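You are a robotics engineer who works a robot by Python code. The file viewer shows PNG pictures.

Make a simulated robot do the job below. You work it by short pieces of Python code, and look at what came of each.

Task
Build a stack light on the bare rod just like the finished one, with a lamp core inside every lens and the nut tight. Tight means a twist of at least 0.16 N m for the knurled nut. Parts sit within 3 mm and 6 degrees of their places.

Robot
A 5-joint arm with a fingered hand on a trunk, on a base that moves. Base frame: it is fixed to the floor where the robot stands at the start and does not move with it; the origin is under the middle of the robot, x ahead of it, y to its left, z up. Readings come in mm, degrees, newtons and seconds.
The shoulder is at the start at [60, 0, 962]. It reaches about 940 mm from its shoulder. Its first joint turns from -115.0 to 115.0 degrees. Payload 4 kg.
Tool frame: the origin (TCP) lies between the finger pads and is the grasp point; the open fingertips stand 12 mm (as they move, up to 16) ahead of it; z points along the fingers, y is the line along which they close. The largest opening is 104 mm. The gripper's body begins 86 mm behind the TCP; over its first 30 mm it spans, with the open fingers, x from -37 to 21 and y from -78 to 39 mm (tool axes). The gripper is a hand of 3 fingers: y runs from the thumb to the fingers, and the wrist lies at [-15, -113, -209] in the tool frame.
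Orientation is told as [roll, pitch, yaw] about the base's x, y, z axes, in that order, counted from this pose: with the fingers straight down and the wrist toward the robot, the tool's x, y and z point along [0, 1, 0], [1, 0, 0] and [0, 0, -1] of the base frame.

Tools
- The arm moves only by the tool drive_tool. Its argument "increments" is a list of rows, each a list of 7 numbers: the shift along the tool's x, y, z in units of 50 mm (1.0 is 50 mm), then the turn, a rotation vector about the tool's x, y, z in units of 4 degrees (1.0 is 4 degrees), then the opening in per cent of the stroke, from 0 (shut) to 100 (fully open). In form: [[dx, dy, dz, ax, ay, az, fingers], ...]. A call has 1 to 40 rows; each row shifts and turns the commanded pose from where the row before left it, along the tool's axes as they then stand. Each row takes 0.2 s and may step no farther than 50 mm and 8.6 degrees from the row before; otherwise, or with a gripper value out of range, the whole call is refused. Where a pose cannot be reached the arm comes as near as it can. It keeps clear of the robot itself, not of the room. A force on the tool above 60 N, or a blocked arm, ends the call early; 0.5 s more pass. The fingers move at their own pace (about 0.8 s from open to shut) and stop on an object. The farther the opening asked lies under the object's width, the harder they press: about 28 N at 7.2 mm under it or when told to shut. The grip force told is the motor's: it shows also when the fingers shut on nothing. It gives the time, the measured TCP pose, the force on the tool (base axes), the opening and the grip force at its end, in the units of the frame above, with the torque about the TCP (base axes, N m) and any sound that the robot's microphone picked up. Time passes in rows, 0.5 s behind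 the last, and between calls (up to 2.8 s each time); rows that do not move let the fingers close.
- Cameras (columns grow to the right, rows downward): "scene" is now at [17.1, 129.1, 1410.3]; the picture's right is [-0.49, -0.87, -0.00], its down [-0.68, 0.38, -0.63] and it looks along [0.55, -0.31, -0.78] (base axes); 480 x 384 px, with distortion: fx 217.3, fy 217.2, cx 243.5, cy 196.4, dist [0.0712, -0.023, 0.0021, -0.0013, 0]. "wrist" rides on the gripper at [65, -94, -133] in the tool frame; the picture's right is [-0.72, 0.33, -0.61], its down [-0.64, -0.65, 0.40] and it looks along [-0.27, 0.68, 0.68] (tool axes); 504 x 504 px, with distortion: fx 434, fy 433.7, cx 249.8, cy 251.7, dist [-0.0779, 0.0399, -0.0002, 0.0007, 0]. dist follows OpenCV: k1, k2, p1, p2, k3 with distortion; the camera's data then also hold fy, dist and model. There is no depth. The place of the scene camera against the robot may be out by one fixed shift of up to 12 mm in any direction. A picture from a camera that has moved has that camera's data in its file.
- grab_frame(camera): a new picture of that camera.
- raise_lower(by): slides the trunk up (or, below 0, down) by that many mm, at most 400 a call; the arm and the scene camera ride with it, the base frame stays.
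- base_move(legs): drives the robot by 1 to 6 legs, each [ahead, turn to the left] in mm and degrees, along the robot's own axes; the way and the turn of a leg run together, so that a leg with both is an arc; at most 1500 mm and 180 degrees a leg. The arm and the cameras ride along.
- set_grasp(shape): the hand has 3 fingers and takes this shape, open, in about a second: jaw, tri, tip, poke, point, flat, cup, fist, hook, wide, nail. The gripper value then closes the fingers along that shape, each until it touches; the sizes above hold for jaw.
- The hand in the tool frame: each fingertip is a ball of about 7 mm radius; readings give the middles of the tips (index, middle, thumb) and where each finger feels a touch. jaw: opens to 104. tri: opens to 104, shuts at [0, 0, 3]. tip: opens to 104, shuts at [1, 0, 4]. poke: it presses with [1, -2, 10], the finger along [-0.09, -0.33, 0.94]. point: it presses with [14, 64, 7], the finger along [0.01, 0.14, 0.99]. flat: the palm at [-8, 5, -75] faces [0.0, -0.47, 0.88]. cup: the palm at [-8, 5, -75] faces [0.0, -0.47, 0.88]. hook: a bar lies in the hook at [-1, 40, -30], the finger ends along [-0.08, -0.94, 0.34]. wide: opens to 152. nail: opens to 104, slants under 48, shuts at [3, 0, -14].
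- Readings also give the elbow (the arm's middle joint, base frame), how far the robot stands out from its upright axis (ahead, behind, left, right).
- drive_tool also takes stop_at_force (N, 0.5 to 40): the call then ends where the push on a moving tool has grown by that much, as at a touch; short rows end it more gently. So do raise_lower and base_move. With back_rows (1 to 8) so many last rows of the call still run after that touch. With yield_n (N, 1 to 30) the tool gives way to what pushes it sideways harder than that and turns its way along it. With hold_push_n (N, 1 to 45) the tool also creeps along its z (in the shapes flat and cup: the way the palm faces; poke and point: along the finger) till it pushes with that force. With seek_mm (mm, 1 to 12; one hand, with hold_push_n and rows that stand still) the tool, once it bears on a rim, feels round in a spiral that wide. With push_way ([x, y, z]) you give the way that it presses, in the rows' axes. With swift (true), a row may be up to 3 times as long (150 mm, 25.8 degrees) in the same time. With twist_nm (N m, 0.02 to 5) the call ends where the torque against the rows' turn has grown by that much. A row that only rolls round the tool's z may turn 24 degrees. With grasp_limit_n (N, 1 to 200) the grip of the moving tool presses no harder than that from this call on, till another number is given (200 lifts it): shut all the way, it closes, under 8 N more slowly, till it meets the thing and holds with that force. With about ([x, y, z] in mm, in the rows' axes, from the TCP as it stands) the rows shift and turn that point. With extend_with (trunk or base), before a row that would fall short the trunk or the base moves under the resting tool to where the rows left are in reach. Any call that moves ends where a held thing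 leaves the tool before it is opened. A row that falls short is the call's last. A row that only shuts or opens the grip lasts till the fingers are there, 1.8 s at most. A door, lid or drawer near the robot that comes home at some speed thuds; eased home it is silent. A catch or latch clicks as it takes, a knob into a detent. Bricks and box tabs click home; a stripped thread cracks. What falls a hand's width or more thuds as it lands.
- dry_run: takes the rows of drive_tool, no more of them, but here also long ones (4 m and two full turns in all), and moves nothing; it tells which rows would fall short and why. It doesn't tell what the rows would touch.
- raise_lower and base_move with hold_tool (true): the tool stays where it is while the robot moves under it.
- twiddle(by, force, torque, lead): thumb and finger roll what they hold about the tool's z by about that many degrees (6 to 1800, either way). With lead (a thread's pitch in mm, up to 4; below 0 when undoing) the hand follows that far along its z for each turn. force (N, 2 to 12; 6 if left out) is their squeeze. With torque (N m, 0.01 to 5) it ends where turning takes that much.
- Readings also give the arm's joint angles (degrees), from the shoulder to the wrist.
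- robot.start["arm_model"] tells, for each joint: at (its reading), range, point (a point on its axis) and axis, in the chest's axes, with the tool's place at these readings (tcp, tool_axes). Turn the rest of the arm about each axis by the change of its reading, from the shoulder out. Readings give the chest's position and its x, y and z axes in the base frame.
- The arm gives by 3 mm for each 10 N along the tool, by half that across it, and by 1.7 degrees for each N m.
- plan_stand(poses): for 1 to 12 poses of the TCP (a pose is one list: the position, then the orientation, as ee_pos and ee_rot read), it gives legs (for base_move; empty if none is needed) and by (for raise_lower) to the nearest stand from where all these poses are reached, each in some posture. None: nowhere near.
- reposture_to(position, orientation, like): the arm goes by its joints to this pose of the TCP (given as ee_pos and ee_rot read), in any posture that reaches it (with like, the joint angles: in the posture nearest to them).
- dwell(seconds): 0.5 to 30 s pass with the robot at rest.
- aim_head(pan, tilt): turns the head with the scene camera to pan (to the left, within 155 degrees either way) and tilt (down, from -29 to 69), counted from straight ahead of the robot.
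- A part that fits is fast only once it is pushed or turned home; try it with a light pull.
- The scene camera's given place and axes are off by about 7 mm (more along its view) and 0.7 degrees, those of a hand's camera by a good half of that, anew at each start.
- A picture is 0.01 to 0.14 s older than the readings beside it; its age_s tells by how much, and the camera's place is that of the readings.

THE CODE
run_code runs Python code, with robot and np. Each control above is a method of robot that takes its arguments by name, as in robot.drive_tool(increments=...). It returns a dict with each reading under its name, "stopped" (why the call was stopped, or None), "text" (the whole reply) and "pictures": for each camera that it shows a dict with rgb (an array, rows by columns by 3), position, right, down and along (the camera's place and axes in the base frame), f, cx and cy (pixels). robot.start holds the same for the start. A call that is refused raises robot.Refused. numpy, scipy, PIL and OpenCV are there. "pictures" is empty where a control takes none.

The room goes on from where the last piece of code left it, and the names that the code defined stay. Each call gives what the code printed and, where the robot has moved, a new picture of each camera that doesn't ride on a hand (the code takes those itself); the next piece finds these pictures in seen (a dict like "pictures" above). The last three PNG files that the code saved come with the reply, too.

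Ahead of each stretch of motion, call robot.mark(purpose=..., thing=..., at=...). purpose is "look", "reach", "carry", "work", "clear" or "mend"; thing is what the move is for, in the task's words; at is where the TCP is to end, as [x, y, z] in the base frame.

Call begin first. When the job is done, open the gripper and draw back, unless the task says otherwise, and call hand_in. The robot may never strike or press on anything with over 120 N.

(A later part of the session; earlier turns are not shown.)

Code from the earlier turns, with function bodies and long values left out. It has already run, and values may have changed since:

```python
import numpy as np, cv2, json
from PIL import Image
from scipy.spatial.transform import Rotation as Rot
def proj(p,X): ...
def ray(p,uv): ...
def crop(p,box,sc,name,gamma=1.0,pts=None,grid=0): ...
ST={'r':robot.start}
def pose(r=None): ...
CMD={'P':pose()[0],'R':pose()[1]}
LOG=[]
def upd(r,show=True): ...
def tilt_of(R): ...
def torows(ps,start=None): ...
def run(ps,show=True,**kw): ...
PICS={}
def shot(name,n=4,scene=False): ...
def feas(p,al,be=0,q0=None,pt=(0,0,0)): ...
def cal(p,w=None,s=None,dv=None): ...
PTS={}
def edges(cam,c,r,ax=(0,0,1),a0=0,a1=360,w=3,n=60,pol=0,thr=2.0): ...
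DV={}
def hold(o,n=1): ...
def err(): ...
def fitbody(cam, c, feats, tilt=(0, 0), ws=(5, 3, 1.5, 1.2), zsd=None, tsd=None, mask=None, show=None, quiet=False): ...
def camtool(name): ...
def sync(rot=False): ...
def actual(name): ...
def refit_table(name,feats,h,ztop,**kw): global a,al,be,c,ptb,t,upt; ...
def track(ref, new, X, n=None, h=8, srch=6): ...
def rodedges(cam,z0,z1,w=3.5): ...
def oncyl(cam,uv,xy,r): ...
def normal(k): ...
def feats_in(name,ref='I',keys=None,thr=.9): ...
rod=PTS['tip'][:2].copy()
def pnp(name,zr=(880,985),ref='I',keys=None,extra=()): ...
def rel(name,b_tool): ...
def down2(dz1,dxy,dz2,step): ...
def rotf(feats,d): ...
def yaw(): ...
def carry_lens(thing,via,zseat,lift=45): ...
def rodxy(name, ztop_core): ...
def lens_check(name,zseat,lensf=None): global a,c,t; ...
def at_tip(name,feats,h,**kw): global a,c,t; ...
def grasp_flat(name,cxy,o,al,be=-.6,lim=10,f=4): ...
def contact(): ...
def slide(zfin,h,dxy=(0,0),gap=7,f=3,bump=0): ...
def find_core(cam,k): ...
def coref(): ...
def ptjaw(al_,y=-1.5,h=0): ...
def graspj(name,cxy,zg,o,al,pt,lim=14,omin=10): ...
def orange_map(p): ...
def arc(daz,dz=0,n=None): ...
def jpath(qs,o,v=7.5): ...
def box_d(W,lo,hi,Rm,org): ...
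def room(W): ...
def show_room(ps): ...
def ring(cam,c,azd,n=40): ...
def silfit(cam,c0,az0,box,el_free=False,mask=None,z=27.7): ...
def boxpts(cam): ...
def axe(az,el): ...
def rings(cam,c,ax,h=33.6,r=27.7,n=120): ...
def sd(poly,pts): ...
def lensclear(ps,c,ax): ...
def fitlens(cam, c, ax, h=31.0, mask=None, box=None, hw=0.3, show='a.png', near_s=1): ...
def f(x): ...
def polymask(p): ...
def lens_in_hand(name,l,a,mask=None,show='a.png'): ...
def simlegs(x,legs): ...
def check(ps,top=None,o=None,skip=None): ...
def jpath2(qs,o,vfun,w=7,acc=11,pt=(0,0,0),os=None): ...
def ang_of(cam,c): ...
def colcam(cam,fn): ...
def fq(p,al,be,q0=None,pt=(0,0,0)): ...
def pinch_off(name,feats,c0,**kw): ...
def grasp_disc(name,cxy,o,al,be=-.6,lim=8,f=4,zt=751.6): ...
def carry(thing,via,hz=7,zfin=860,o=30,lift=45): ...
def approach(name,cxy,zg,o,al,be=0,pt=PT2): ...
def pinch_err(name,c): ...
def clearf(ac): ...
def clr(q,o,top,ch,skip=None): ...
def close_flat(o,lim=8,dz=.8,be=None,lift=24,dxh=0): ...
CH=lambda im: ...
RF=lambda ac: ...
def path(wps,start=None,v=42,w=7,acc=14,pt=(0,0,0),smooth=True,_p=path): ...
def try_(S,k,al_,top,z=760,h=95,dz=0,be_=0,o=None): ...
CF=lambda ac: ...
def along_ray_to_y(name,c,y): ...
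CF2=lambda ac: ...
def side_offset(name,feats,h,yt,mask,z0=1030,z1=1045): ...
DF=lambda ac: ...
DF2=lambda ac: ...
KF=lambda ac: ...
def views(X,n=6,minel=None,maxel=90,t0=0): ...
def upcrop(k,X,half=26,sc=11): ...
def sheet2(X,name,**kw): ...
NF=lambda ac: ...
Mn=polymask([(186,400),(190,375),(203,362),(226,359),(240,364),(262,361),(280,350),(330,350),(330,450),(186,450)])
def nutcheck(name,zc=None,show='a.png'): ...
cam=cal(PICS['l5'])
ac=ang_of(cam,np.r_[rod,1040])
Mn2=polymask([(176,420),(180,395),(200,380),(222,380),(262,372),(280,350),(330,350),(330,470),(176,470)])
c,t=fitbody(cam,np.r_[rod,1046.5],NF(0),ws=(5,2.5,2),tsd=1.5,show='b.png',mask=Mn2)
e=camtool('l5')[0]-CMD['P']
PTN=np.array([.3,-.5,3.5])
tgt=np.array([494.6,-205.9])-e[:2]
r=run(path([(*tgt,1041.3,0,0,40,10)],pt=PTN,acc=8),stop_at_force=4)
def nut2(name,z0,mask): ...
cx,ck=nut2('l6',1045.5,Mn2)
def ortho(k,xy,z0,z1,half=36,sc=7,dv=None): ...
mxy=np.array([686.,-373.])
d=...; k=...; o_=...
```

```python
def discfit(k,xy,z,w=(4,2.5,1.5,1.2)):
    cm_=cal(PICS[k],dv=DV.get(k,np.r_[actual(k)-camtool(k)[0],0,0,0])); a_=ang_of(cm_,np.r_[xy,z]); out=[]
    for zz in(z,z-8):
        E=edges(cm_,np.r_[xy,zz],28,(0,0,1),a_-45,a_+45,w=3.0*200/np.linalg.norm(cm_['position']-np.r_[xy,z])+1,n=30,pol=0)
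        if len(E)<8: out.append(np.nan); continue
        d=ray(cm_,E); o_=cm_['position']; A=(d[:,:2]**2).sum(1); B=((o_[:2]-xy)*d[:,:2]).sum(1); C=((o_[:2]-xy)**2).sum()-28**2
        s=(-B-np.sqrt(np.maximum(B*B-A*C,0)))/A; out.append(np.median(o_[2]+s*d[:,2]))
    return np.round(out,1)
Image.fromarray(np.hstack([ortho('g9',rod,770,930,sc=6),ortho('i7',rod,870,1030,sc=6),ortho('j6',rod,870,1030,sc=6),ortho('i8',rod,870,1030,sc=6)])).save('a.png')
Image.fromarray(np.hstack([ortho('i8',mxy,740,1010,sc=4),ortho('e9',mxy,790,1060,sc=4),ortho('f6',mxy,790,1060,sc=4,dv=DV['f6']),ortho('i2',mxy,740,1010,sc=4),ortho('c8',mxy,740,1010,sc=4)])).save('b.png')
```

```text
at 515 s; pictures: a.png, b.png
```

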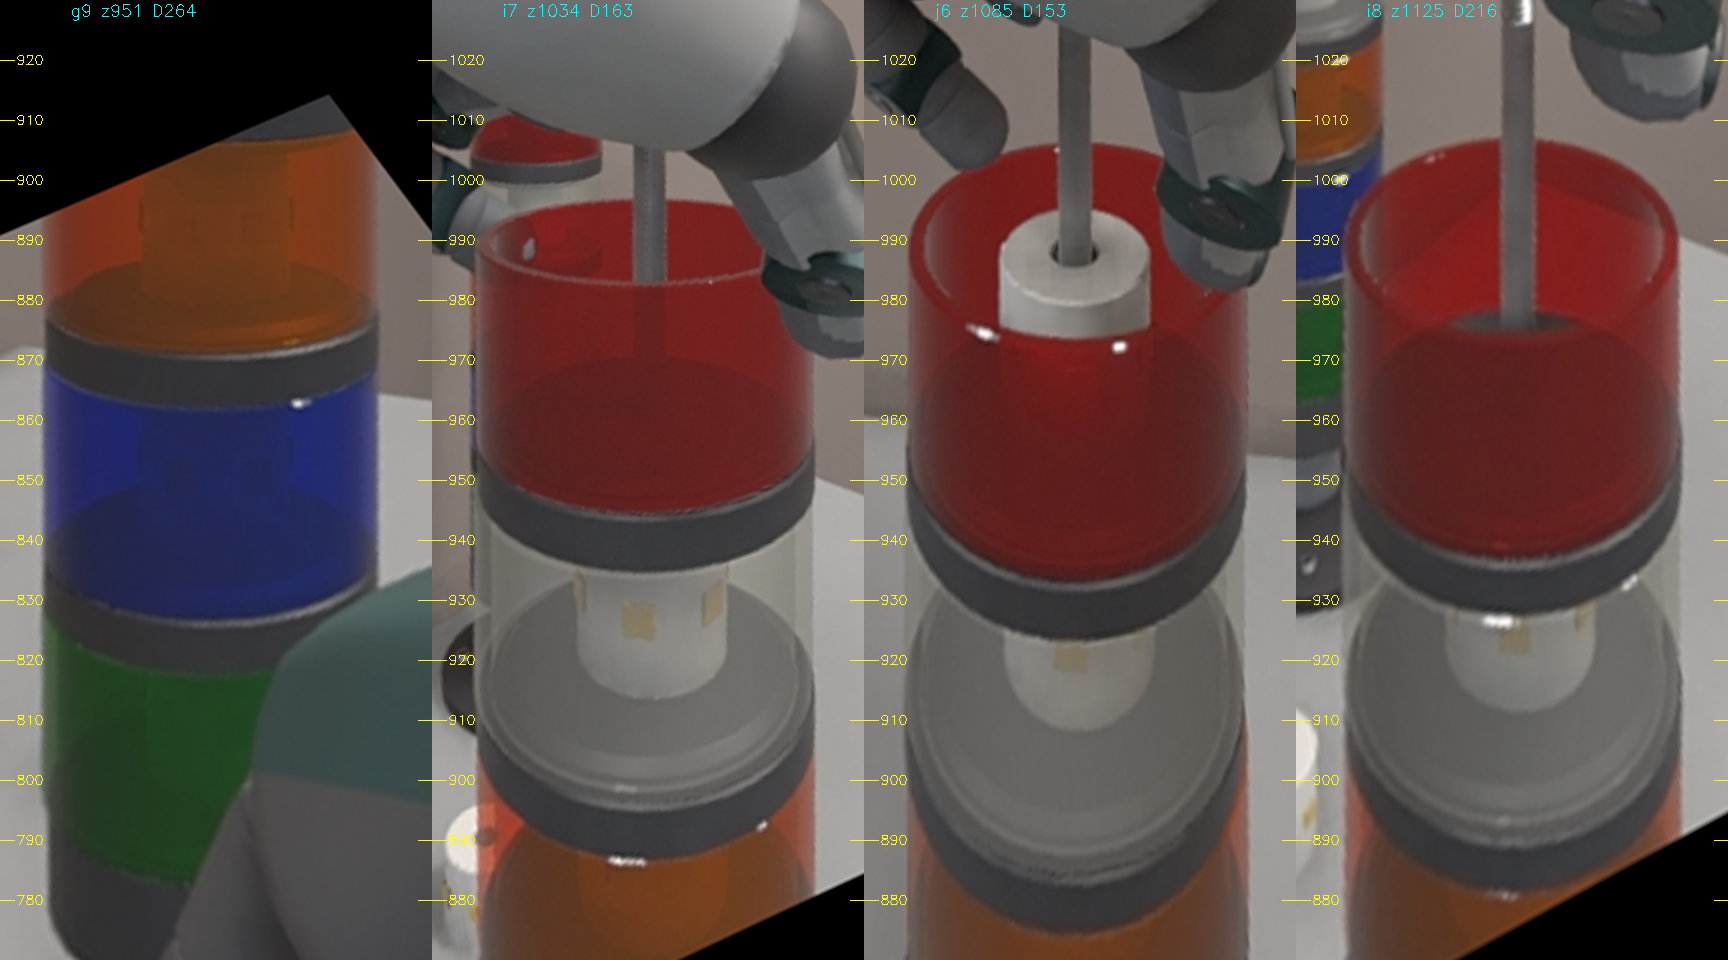

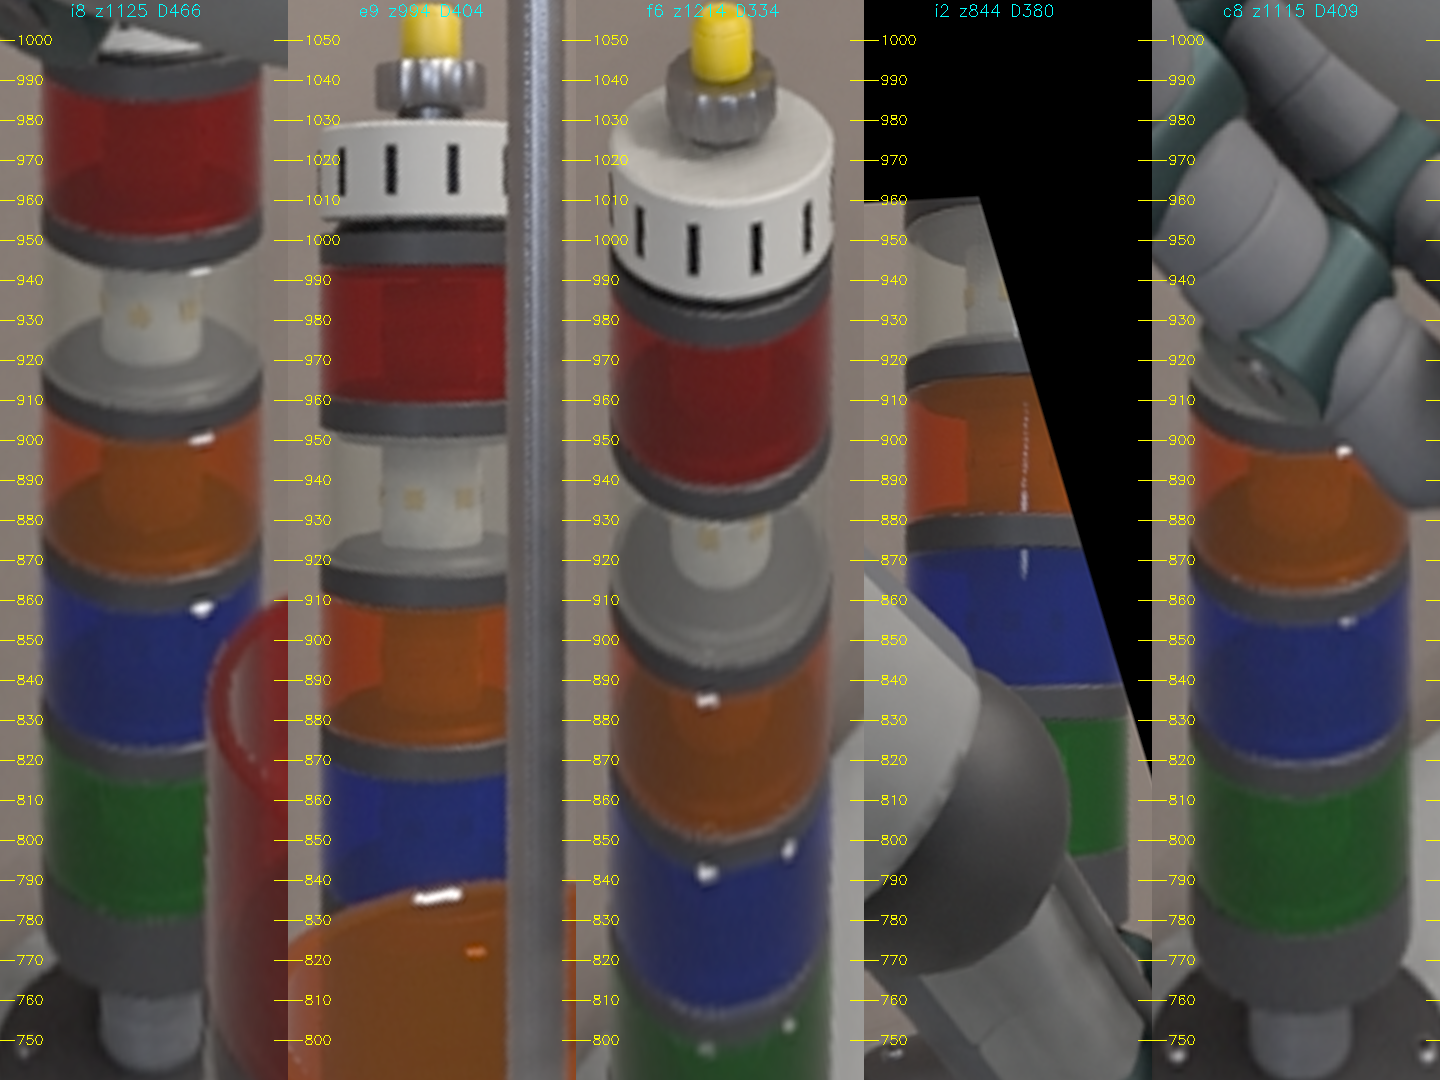

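```python
Image.fromarray(np.hstack([ortho('l3',np.array([493.5,-205.5]),900,1060,sc=6),ortho('l6',np.array([493.4,-206.4]),900,1060,sc=6),ortho('f6',mxy,900,1060,sc=6,dv=DV['f6'])])).save('a.png')
for k in('l3','l6'): print(cal(PICS[k])['position'])
```

```text
[ 384.75 -180.9  1200.01]
[ 387.64 -180.38 1172.5 ]
at 515 s; pictures: a.png
```

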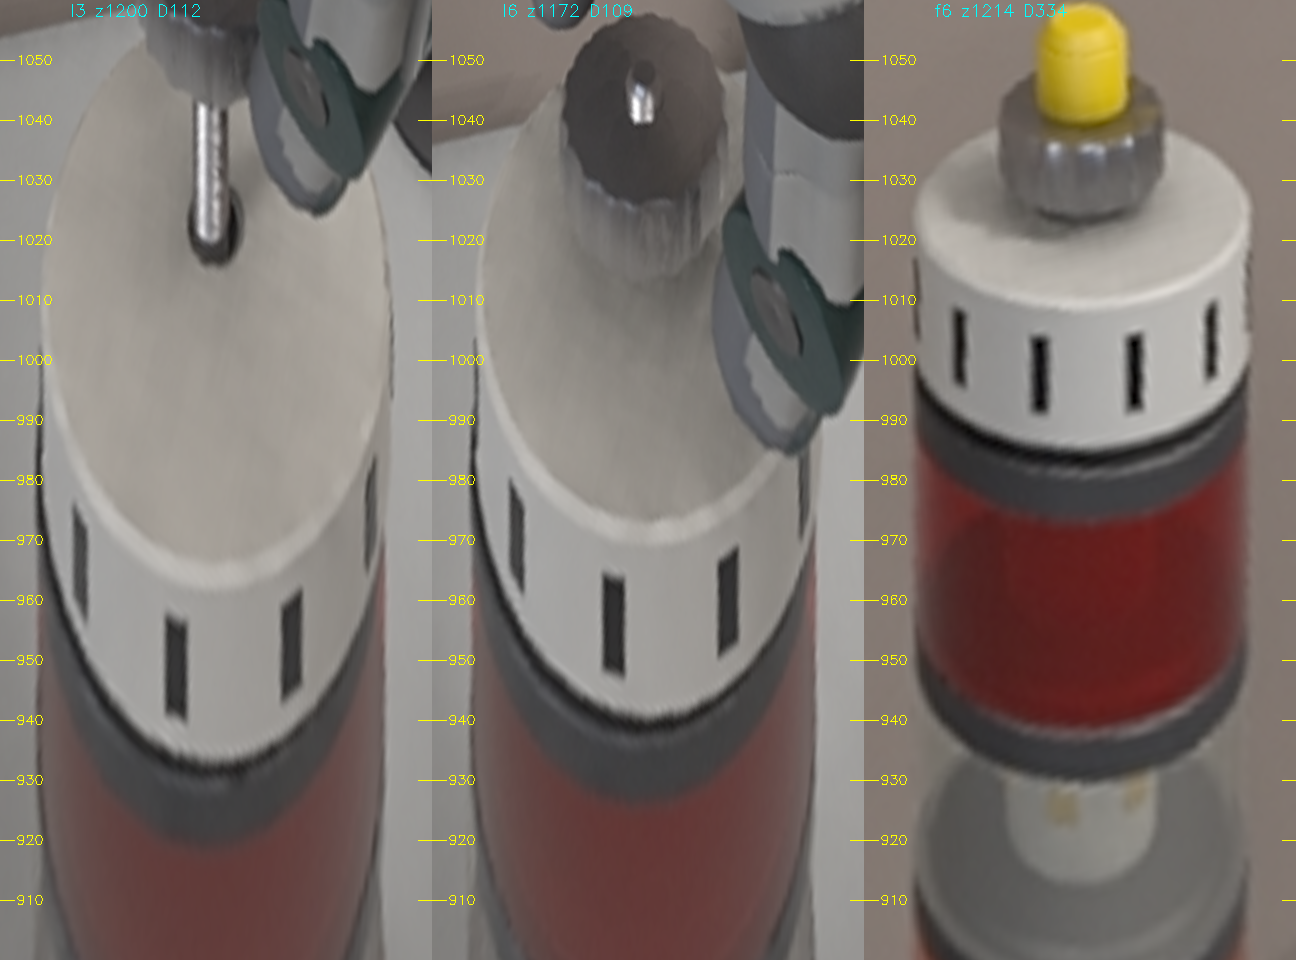

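```python
t0=ST['r']['t']
r=robot.twiddle(by=120,force=6,torque=.1,lead=1); upd(r,False); print(r['t']-t0,[ln for ln in r['text'].split('\n') if ln.split(':')[0] in('ee_pos','ee_rot','force','torque','opening','fingertips','fingers rolled','strokes','stopped','sound')],r['text'][-200:])
cx,ck=nut2('l7',cx[2]-.3,Mn)
```

```text
11.399999999999977 ['ee_pos: [493.2, -207.1, 1044.1]', 'ee_rot: [-0.2, 0.0, 21.5]', 'force: [-0.1, 0.6, -0.9]', 'torque: [0.01, -0.02, 0.02]', 'opening: 26.2', 'fingertips: [[7.6, 19.5, 3.7], [-8.4, -3.4, -52.5], [-8.3, -22.1, 3.6]]', 'fingers rolled: 120.0', 'strokes: 4'] est position: [-49.1, -495.6, 961.5]
chest axes: [[-0.0602, 0.9982, 0.0], [-0.9982, -0.0602, 0.0001], [0.0001, 0.0, 1.0]]
head pan, tilt: [-35.9, 51.1]
stops so far: 1
fingers rolled: 120.0
strokes: 4
fit c [ 493.31 -205.95 1022.82] tilt [-0.06 -0.04] sd [0.17 0.03 0.27 0.09 0.1 ] n [15, 59] res 0.042
fit c [ 494.53 -205.39 1043.49] tilt [-0.53 -0.21] sd [0.49 0.08 0.55 0.32 0.4 ] n [59] res 0.163
nut top over cap rim (on the axis) [ 0.19  0.8  21.91] in tool [ 0.7 -1.  -1.6]
at 527 s; pictures: scene, b.png, a.png
```

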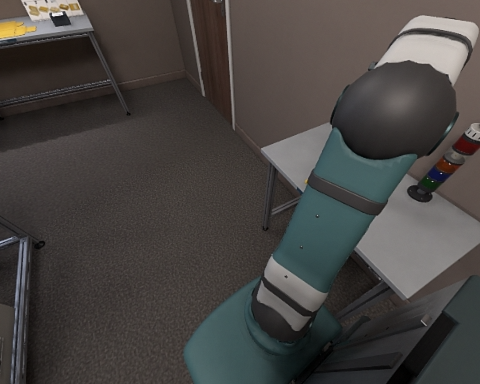

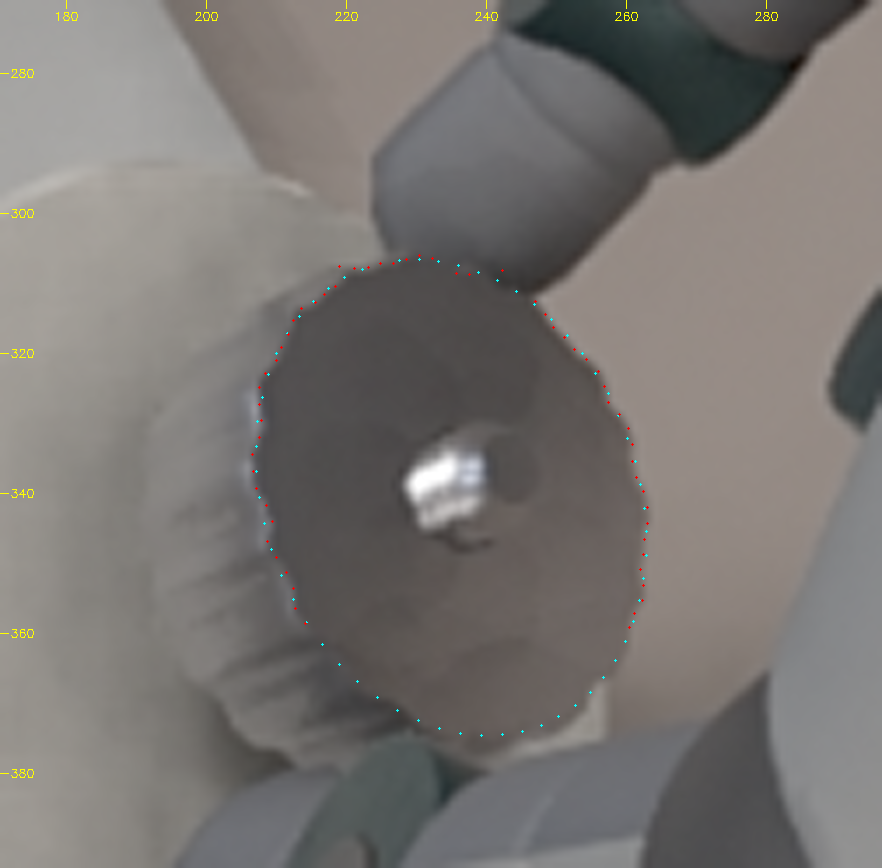

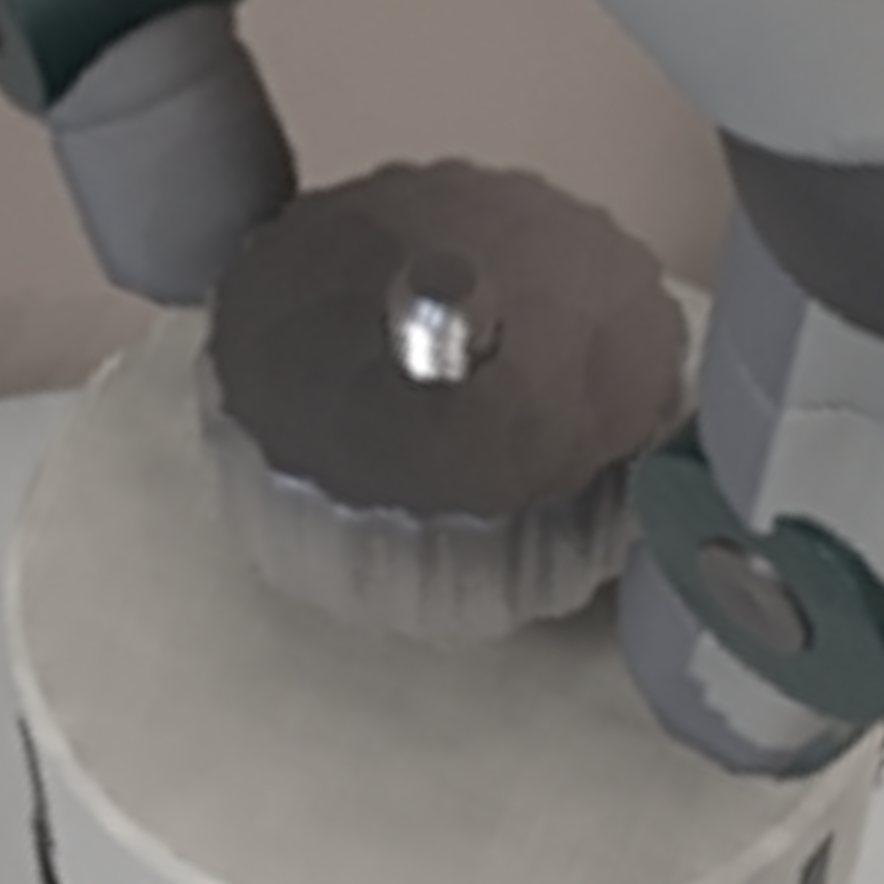

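```python
def tw(**kw):
    t0=ST['r']['t']; r=robot.twiddle(**kw); upd(r,False)
    print(round(r['t']-t0,1),'s',[ln for ln in r['text'].split('\n') if ln.split(':')[0] not in('t','shape','joint angles','elbow','trunk travel left (down, up)','robot x, y, heading','stands out','chest position','chest axes','head pan, tilt','stops so far')]); return r
r=tw(by=720,force=6,lead=1.25)
cx,ck=nut2('l8',cx[2]-2.5,Mn)
```

```text
40.3 s ['ee_pos: [494.4, -205.6, 1041.5]', 'ee_rot: [-0.2, 0.0, 21.5]', 'force: [0.0, -0.1, 0.1]', 'mean force: [-1.81, -1.62, 0.15]', 'torque: [0.0, -0.01, -0.01]', 'opening: 23.8', 'finger_force: 0.1', 'fingertips: [[6.8, 22.1, 5.1], [-9.2, -2.6, -51.9], [-6.2, -21.8, 4.5]]', 'fingers rolled: 722.0', 'strokes: 19']
fit c [ 492.77 -206.75 1023.1 ] tilt [-0.03 -0.05] sd [0.18 0.03 0.29 0.09 0.1 ] n [25, 58] res 0.043
fit c [ 493.26 -206.19 1042.27] tilt [0.43 0.52] sd [0.46 0.08 0.53 0.3  0.36] n [57] res 0.117
nut top over cap rim (on the axis) [ 0.15  0.64 19.58] in tool [ 0.4 -0.6 -1. ]
at 567 s; pictures: scene, b.png, a.png
```

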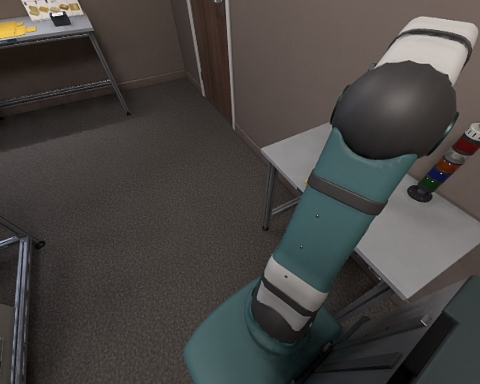

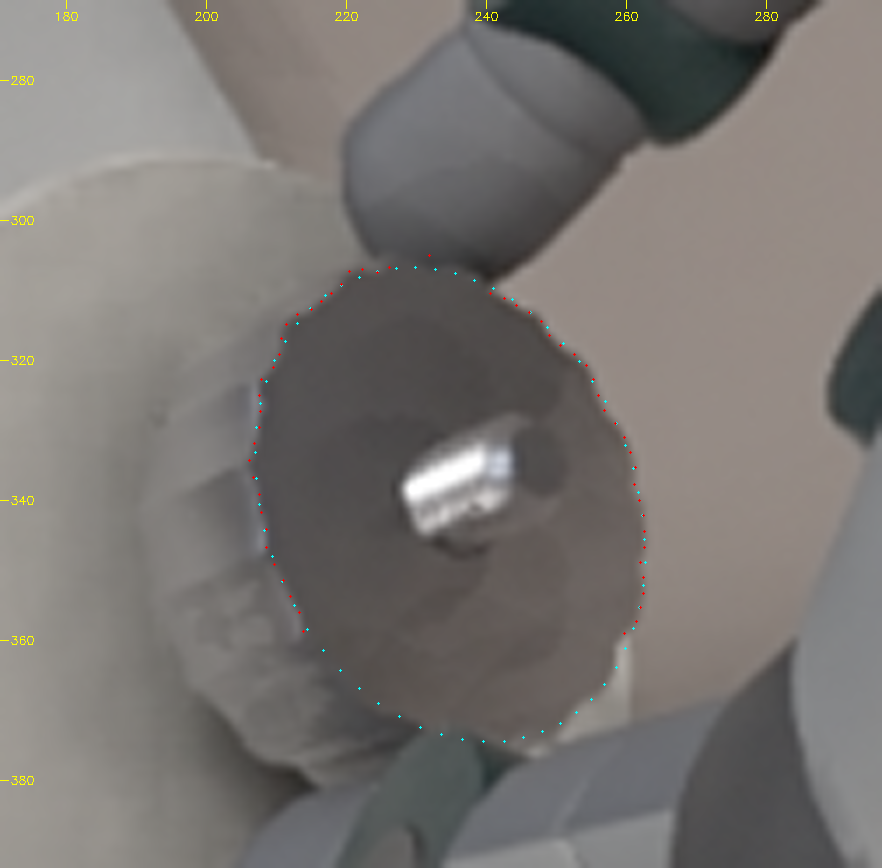

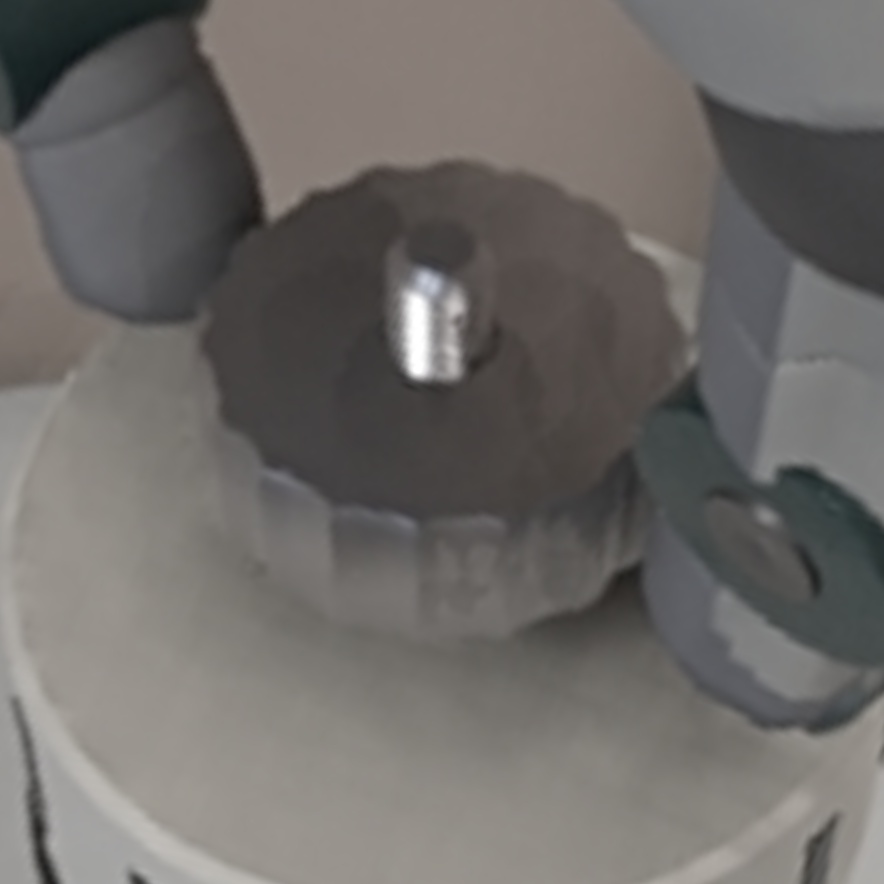

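```python
import inspect
print(ST['r']['text'])
p=shot('n10',4)
Image.fromarray(p['rgb'].astype(np.uint8)).resize((1008,1008),Image.LANCZOS).save('a.png')
Image.fromarray(upcrop('n10',np.r_[cx[:2],cx[2]-10],half=26,sc=17)).save('b.png')
```

```text
t: 566.9
ee_pos: [494.4, -205.6, 1041.5]
ee_rot: [-0.2, 0.0, 21.5]
force: [0.0, -0.1, 0.1]
mean force: [-1.81, -1.62, 0.15]
torque: [0.0, -0.01, -0.01]
opening: 23.8
finger_force: 0.1
shape: tip
fingertips: [[6.8, 22.1, 5.1], [-9.2, -2.6, -51.9], [-6.2, -21.8, 4.5]]
joint angles: [72.2, 14.9, 0.0, 85.8, 0.0, 42.4, -0.3]
elbow: [62.5, -389.6, 1280.3]
trunk travel left (down, up): [-475.0, 515.0]
robot x, y, heading: [-46.7, -494.1, 93.3]
stands out: [301.0, 286.0, 326.0, 606.0]
chest position: [-49.1, -495.5, 961.5]
chest axes: [[-0.0604, 0.9982, 0.0], [-0.9982, -0.0604, 0.0001], [0.0001, 0.0, 1.0]]
head pan, tilt: [-35.9, 51.1]
stops so far: 1
fingers rolled: 722.0
strokes: 19
at 567 s; pictures: a.png, b.png
```

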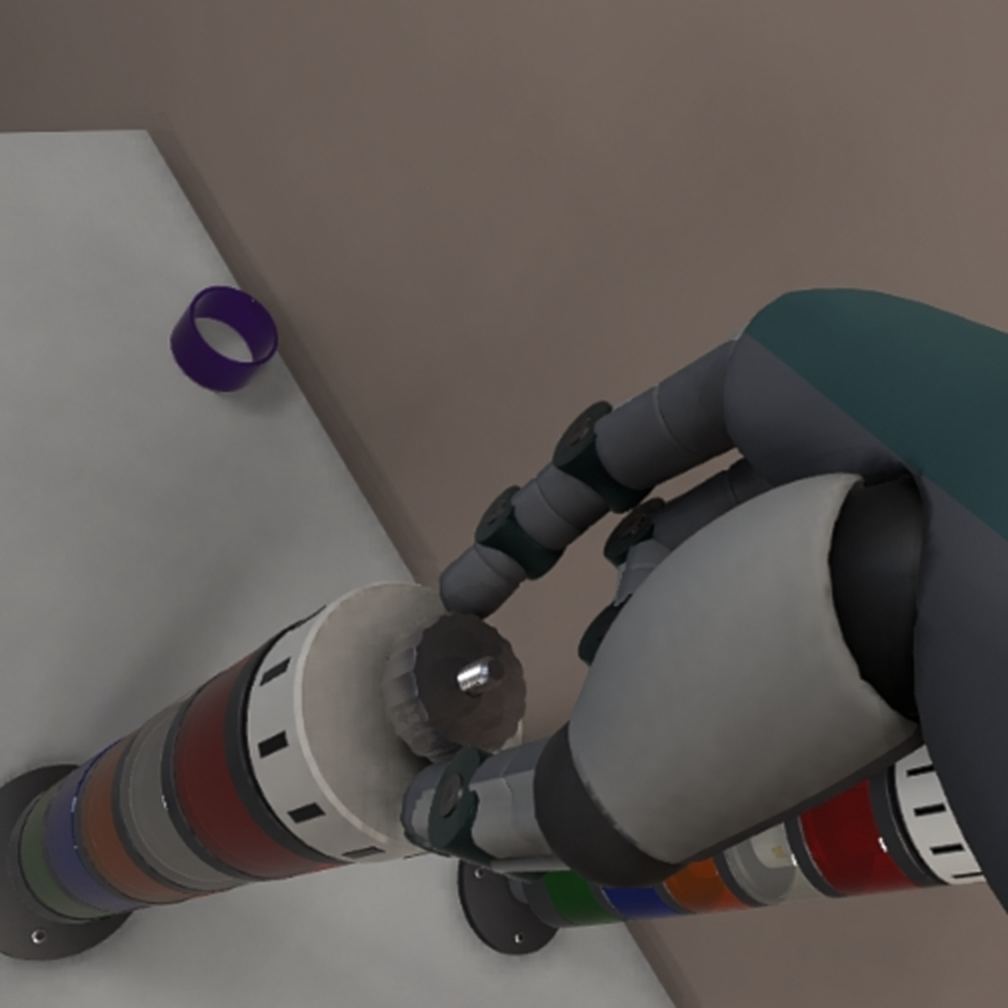

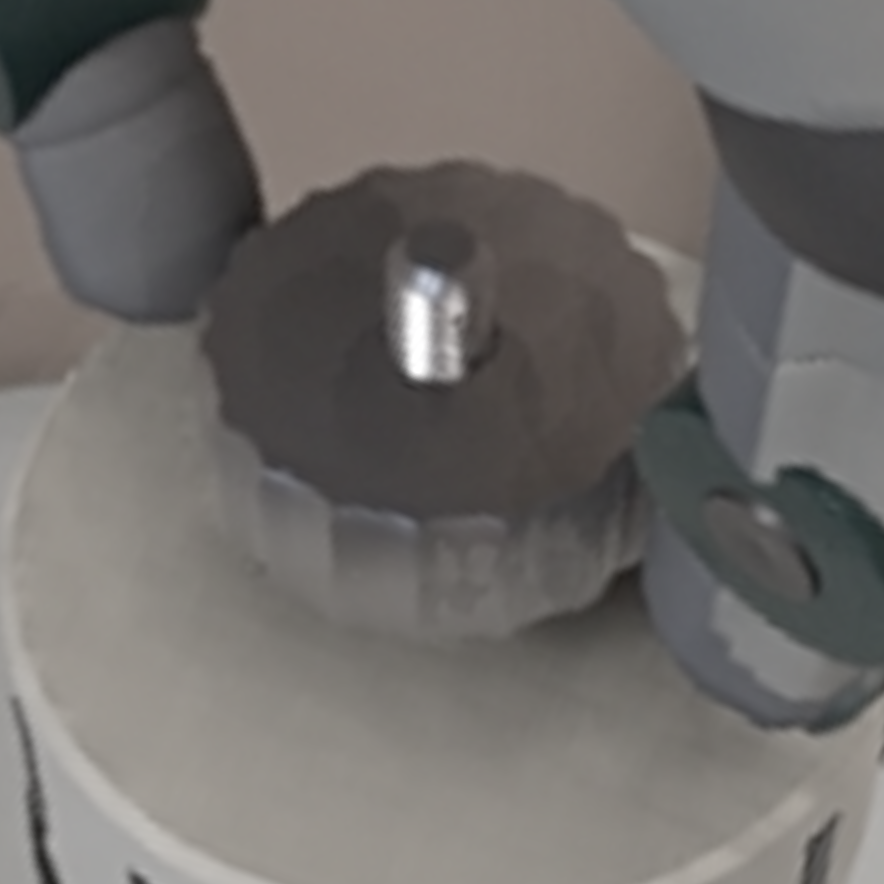

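```python
robot.mark(purpose='work',thing='knurled nut',at=[494.4,-205.6,1040.0])
r=tw(by=720,force=7,lead=1.25)
cx,ck=nut2('n11',1040,Mn)
```

```text
22.8 s ['ee_pos: [494.7, -205.6, 1041.1]', 'ee_rot: [-0.2, 0.0, 21.5]', 'force: [0.4, -1.5, 0.1]', 'mean force: [0.72, -0.71, -0.05]', 'torque: [-0.02, 0.04, -0.01]', 'opening: 25.5', 'finger_force: 9.1', 'fingertips: [[-0.2, 17.1, 3.7], [-7.9, -2.8, -59.7], [-0.2, -21.3, 2.5]]', 'touch: [[0.5, 12.3, 3.3], -, [0.9, -16.2, 2.4]]', 'fingers rolled: 255.0', 'strokes: 7', 'stopped: the wrist has no room to roll']
fit c [ 492.59 -206.61 1022.54] tilt [ 0.01 -0.08] sd [0.2  0.03 0.3  0.1  0.1 ] n [19, 59] res 0.054
fit c [ 492.82 -205.83 1041.15] tilt [-0.23 -0.76] sd [0.44 0.08 0.51 0.33 0.35] n [61] res 0.166
nut top over cap rim (on the axis) [ 0.19  0.79 18.66] in tool [ 0.4 -0.6 -1.4]
at 590 s; pictures: scene, b.png, a.png
```

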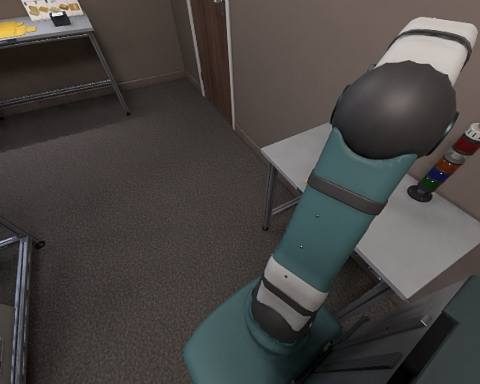

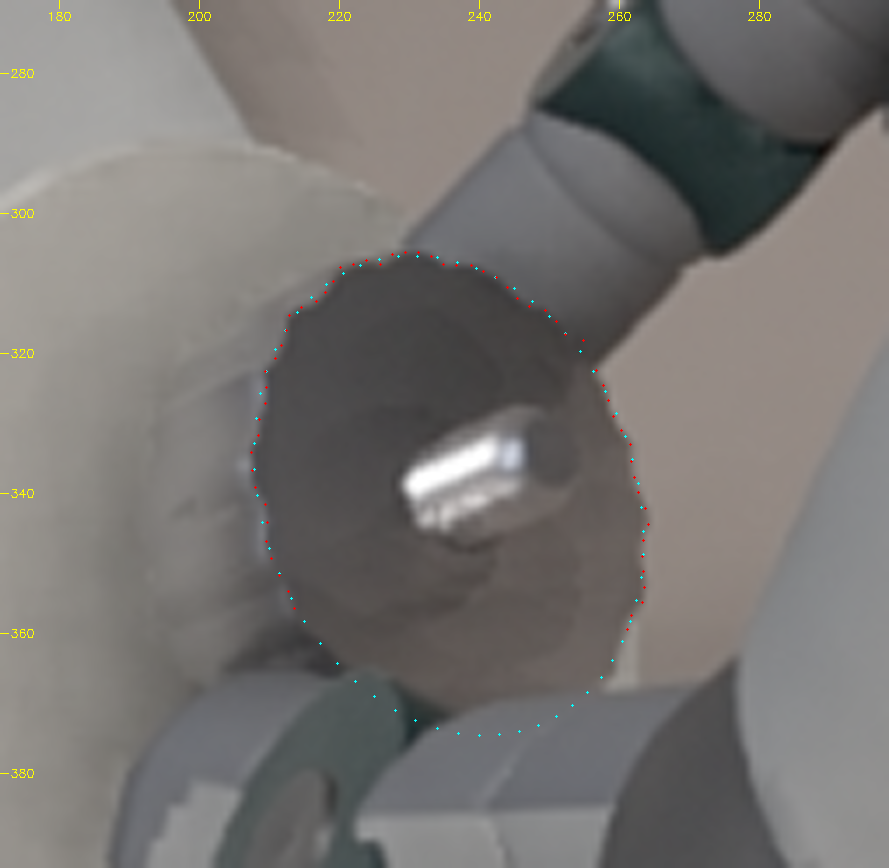

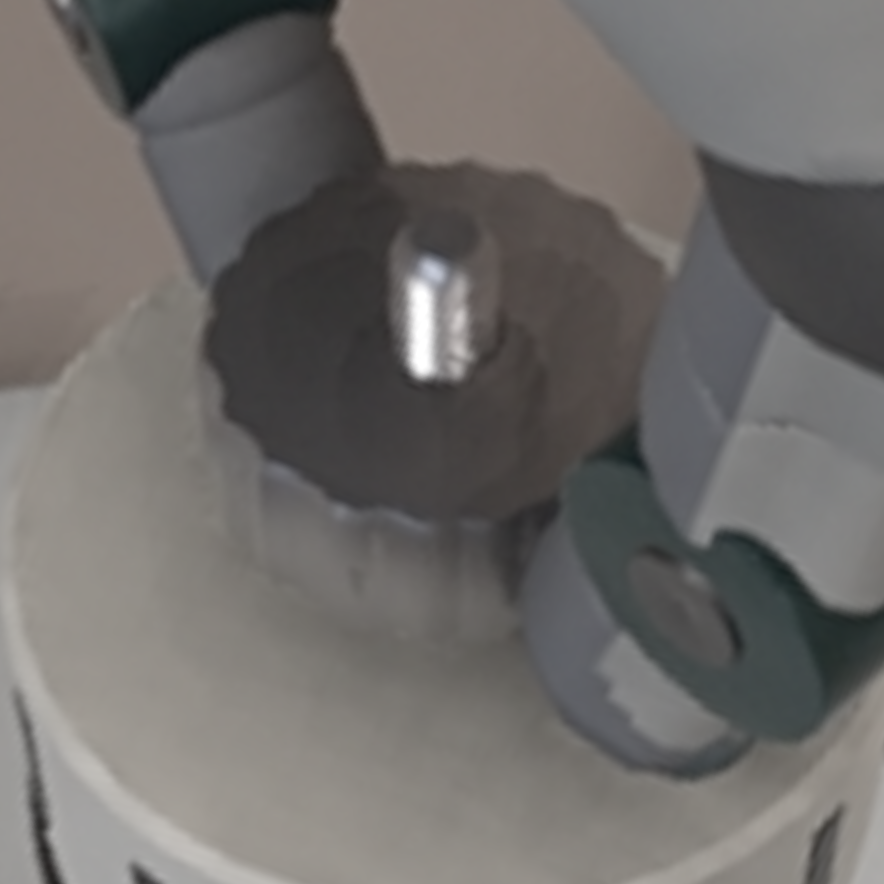

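```python
print(ST['r']['text'])
CMD['P'],CMD['R']=pose(); CMD['o']=0
P0,R0=pose()
print(sync(True), CMD['P'], Rot.from_matrix(R0@CMD['R'].T).as_rotvec(degrees=True), tilt_of(CMD['R']))
ptn=np.array([0.6,-2.0,2.9]); c0=CMD['P']+CMD['R']@ptn
for b in (-10,-5,0,5,10):
    P,R,q=feas(c0,0,b,None,ptn); print(b,(R0.T@Rot.from_matrix(R@R0.T).as_rotvec(degrees=True)).round(1),np.round(q,1),P.round(1))
```

```text
t: 589.7
ee_pos: [494.7, -205.6, 1041.1]
ee_rot: [-0.2, 0.0, 21.5]
force: [0.4, -1.5, 0.1]
mean force: [0.72, -0.71, -0.05]
torque: [-0.02, 0.04, -0.01]
opening: 25.5
finger_force: 9.1
shape: tip
fingertips: [[-0.2, 17.1, 3.7], [-7.9, -2.8, -59.7], [-0.2, -21.3, 2.5]]
touch: [[0.5, 12.3, 3.3], -, [0.9, -16.2, 2.4]]
joint angles: [72.2, 15.0, 0.0, 85.9, 0.0, 42.2, -0.3]
elbow: [62.5, -389.6, 1280.3]
trunk travel left (down, up): [-475.0, 515.0]
robot x, y, heading: [-46.7, -494.2, 93.3]
stands out: [301.0, 286.0, 326.0, 606.0]
chest position: [-49.0, -495.6, 961.5]
chest axes: [[-0.0602, 0.9982, 0.0], [-0.9982, -0.0602, 0.0002], [0.0002, 0.0, 1.0]]
head pan, tilt: [-35.9, 51.1]
stops so far: 1
fingers rolled: 255.0
strokes: 7
stopped: the wrist has no room to roll
[-0.41 -0.43 -0.39] [ 494.29 -206.03 1040.71] [-0.2  -0.07  0.2 ] (np.float64(0.011860663035589813), np.float64(0.004624619091719592))
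-10 [10.   0.2  0.2] [72.1 21.9 73.5 57.6 -0. ] [ 494.7 -205.9 1040.3]
-5 [5.  0.2 0.2] [72.1 18.3 79.8 49.9 -0. ] [ 494.5 -205.9 1040.5]
0 [0.  0.2 0.2] [72.1 15.  85.7 42.2 -0. ] [ 494.3 -206.  1040.7]
5 [-5.   0.2  0.2] [72.1 12.1 91.3 34.6 -0. ] [ 494.1 -206.1 1040.9]
10 [-10.    0.2   0.2] [72.1  9.6 96.5 26.9 -0. ] [ 493.8 -206.2 1041. ]
at 590 s; pictures: scene
```

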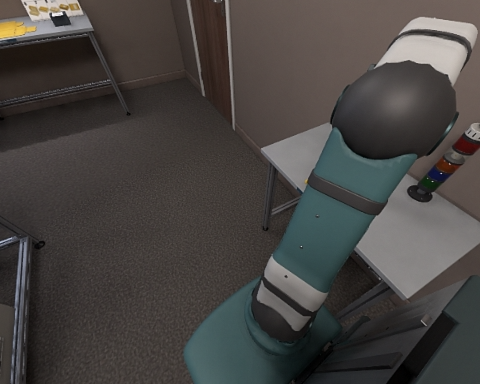

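```python
for a in (-15,-10,-5,0,5,10,15):
    P,R,q=feas(c0,a,0,None,ptn); print(a,(R0.T@Rot.from_matrix(R@R0.T).as_rotvec(degrees=True)).round(1),np.round(q,1),P.round(1),'y axis',R[:,1].round(3),np.degrees(np.arctan2(R[1,1],R[0,1])).round(1))
```

```text
-15 [ -2.7 -14.6 -20.3] [ 70.5  13.9  87.7  38.8 -24. ] [ 493.6 -204.7 1040.8] y axis [ 0.74  0.67 -0.  ] 41.9
-10 [ -1.2  -9.8 -13.9] [ 71.   14.7  86.2  40.9 -16.3] [ 493.9 -205.1 1040.8] y axis [ 0.81  0.58 -0.  ] 35.4
-5 [-0.3 -4.8 -7. ] [71.6 15.1 85.5 42.  -8.3] [ 494.1 -205.5 1040.8] y axis [0.88 0.48 0.  ] 28.5
0 [0.  0.2 0.2] [72.1 15.  85.7 42.2 -0. ] [ 494.3 -206.  1040.7] y axis [0.93 0.36 0.  ] 21.3
5 [-0.3  5.2  7.3] [72.7 14.5 86.8 41.4  8.3] [ 494.4 -206.5 1040.6] y axis [ 0.97  0.24 -0.  ] 14.2
10 [-1.2 10.1 14.1] [73.1 13.5 88.7 39.6 16.3] [ 494.3 -207.  1040.6] y axis [ 0.99  0.13 -0.  ] 7.3
15 [-2.7 15.  20.4] [73.5 12.3 91.2 37.  24. ] [ 494.2 -207.5 1040.5] y axis [1.   0.02 0.  ] 1.0
at 590 s; pictures: none, as the robot has not moved
```

```python
robot.mark(purpose='work',thing='knurled nut',at=[494.3,-207.0,1040.6])
r=run(hold(0,2),grasp_limit_n=18)
```

```text
t 590.6 stop None pos [494.7, -206.0, 1041.2] rot [-0.2, 0.0, 21.5] F [0.1, -2.0, 0.2] T [-0.01, -0.02, -0.03] open 22.4 grip 12.7
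    mean force: [0.05, -1.25, 0.04]
    fingertips: [[0.2, 16.5, 4.0], [-7.1, -2.6, -59.0], [-0.3, -20.7, 3.5]]
    touch: [[1.1, 13.2, 4.1], -, [0.5, -15.6, 2.4]]
    joints allow a turn about the tool's z of: [0.0, 0.0]
    stops so far: 1
   rows 2 err [0.41 0.03 0.49] [-0.2  -0.07  0.2 ] chest [-49.0, -495.7, 961.5] q [72.2 14.9 85.9 42.2 -0.3]
at 591 s; pictures: scene
```

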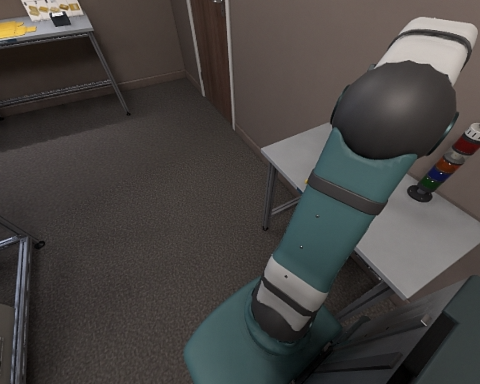

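```python
shot('t0',4)
def rollps(a0,a1,step):
    n=int(np.ceil(abs(a1-a0)/step)); out=[];q=None
    for i in range(1,n+1):
        P,R,q=feas(c0,a0+(a1-a0)*i/n,0,q,ptn); out.append((P,R,0))
    return out
ps=rollps(0,14,1.0)
print(robot.dry_run(increments=torows(ps))['text'])
r=run(ps+[ps[-1]]*2,twist_nm=0.2)
shot('t1',4)
Image.fromarray(np.hstack([upcrop(n,np.r_[cx[:2],cx[2]-5],half=30,sc=10) for n in('t0','t1')])).save('a.png')
```

```text
every row is in reach
fingertips at the last pose, as now bent (base frame): [[511.0, -206.0, 1037.0], [493.0, -230.0, 1096.0], [475.0, -208.0, 1038.0]]
t 593.9 stop None pos [494.1, -207.5, 1040.0] rot [14.1, 0.0, 2.3] F [-0.3, -3.5, -0.5] T [-0.06, 0.03, 0.07] open 22.1 grip 17.6
    mean force: [0.23, -3.1, 0.02]
    fingertips: [[2.6, 15.5, 3.9], [-7.1, -2.6, -59.0], [-0.3, -20.7, 3.5]]
    touch: [[2.7, 11.9, 3.7], -, [-0.2, -14.8, 2.9]]
    joints allow a turn about the tool's z of: [0.0, 0.0]
    stops so far: 1
   rows 16 err [-0.16 -0.1  -0.48] [0.1  0.   0.08] chest [-49.1, -495.8, 961.5] q [73.4 12.5 90.9 37.5 22.4]
at 594 s; pictures: scene, a.png
```

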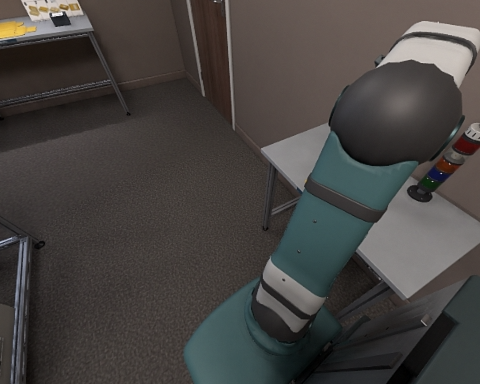

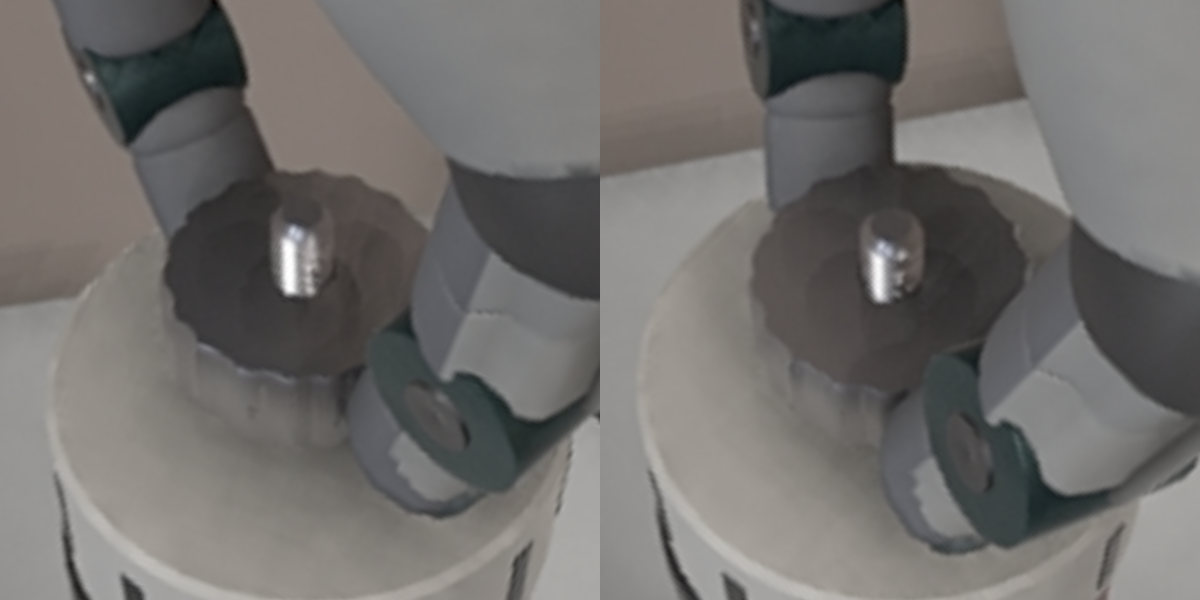

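```python
T=np.array([l['torque'] for l in LOG if 'torque' in l and np.linalg.norm(l['force'])<0.8]); print(len(T),T.mean(0),T.std(0), T[-30:].mean(0), T[-30:].std(0))
g=robot.grab_frame(camera='wrist'); print([k for k in g], g['text'][:600])
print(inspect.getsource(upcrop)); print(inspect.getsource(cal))
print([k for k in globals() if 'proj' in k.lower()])
```

```text
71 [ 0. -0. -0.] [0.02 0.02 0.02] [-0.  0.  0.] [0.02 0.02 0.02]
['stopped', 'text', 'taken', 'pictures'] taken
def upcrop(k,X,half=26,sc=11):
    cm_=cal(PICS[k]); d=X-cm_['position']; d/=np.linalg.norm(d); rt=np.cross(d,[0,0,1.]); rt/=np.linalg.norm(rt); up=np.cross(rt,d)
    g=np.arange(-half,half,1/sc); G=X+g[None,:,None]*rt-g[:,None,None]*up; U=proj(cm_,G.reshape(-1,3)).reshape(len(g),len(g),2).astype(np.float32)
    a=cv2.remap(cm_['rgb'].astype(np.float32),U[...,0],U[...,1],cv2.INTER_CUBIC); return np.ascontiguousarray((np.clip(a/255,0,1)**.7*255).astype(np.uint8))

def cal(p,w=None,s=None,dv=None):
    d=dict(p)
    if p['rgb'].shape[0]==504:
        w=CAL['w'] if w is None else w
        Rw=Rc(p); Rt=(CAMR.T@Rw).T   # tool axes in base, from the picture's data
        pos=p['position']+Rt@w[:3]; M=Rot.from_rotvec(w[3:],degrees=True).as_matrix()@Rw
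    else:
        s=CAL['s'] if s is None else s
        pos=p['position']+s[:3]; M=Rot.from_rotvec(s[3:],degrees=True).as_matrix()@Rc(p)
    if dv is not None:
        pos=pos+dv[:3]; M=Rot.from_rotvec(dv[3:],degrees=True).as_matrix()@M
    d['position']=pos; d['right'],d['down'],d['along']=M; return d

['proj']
at 594 s; pictures: none, as the robot has not moved
```

```python
def topv(k,X,half=22,sc=14,gam=.6):
    cm_=cal(PICS[k]); g=np.arange(-half,half,1/sc); G=X+g[None,:,None]*np.array([1.,0,0])-g[:,None,None]*np.array([0,1.,0]); U=proj(cm_,G.reshape(-1,3)).reshape(len(g),len(g),2).astype(np.float32)
    a=cv2.remap(cm_['rgb'].astype(np.float32),U[...,0],U[...,1],cv2.INTER_CUBIC); return np.ascontiguousarray((np.clip(a/160,0,1)**gam*255).astype(np.uint8))
def unroll(k,X,r=14.2,z0=-12,z1=4,sc=8):
    cm_=cal(PICS[k]); a=np.radians(np.arange(0,360,.25)); z=np.arange(z1,z0,-1/sc/2)
    G=X+np.stack(np.broadcast_arrays(r*np.cos(a)[None],r*np.sin(a)[None],z[:,None]),-1); U=proj(cm_,G.reshape(-1,3)).reshape(len(z),len(a),2).astype(np.float32)
    a=cv2.remap(cm_['rgb'].astype(np.float32),U[...,0],U[...,1],cv2.INTER_CUBIC); return np.ascontiguousarray((np.clip(a/160,0,1)**.7*255).astype(np.uint8))
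NC={}
for k in('t0','t1'):
    cam=cal(PICS[k]); c,t=fitbody(cam,cx,NF(0),ws=(6,3,2),tsd=.2,zsd=.3,mask=Mn); NC[k]=c; print(ang_of(cam,c))
Image.fromarray(np.hstack([topv(k,NC[k]) for k in('t0','t1')])).save('a.png')
Image.fromarray(np.vstack([unroll(k,NC[k]) for k in('t0','t1')])).save('b.png')
```

```text
fit c [ 492.71 -205.84 1041.21] tilt [ 0.08 -0.15] sd [0.22 0.05 0.24 0.17 0.18] n [60] res 0.169
166.68223891518662
fit c [ 493.15 -204.81 1041.23] tilt [0.1  0.01] sd [0.18 0.05 0.25 0.18 0.19] n [62] res 0.192
164.80011818448793
at 594 s; pictures: a.png, b.png
```

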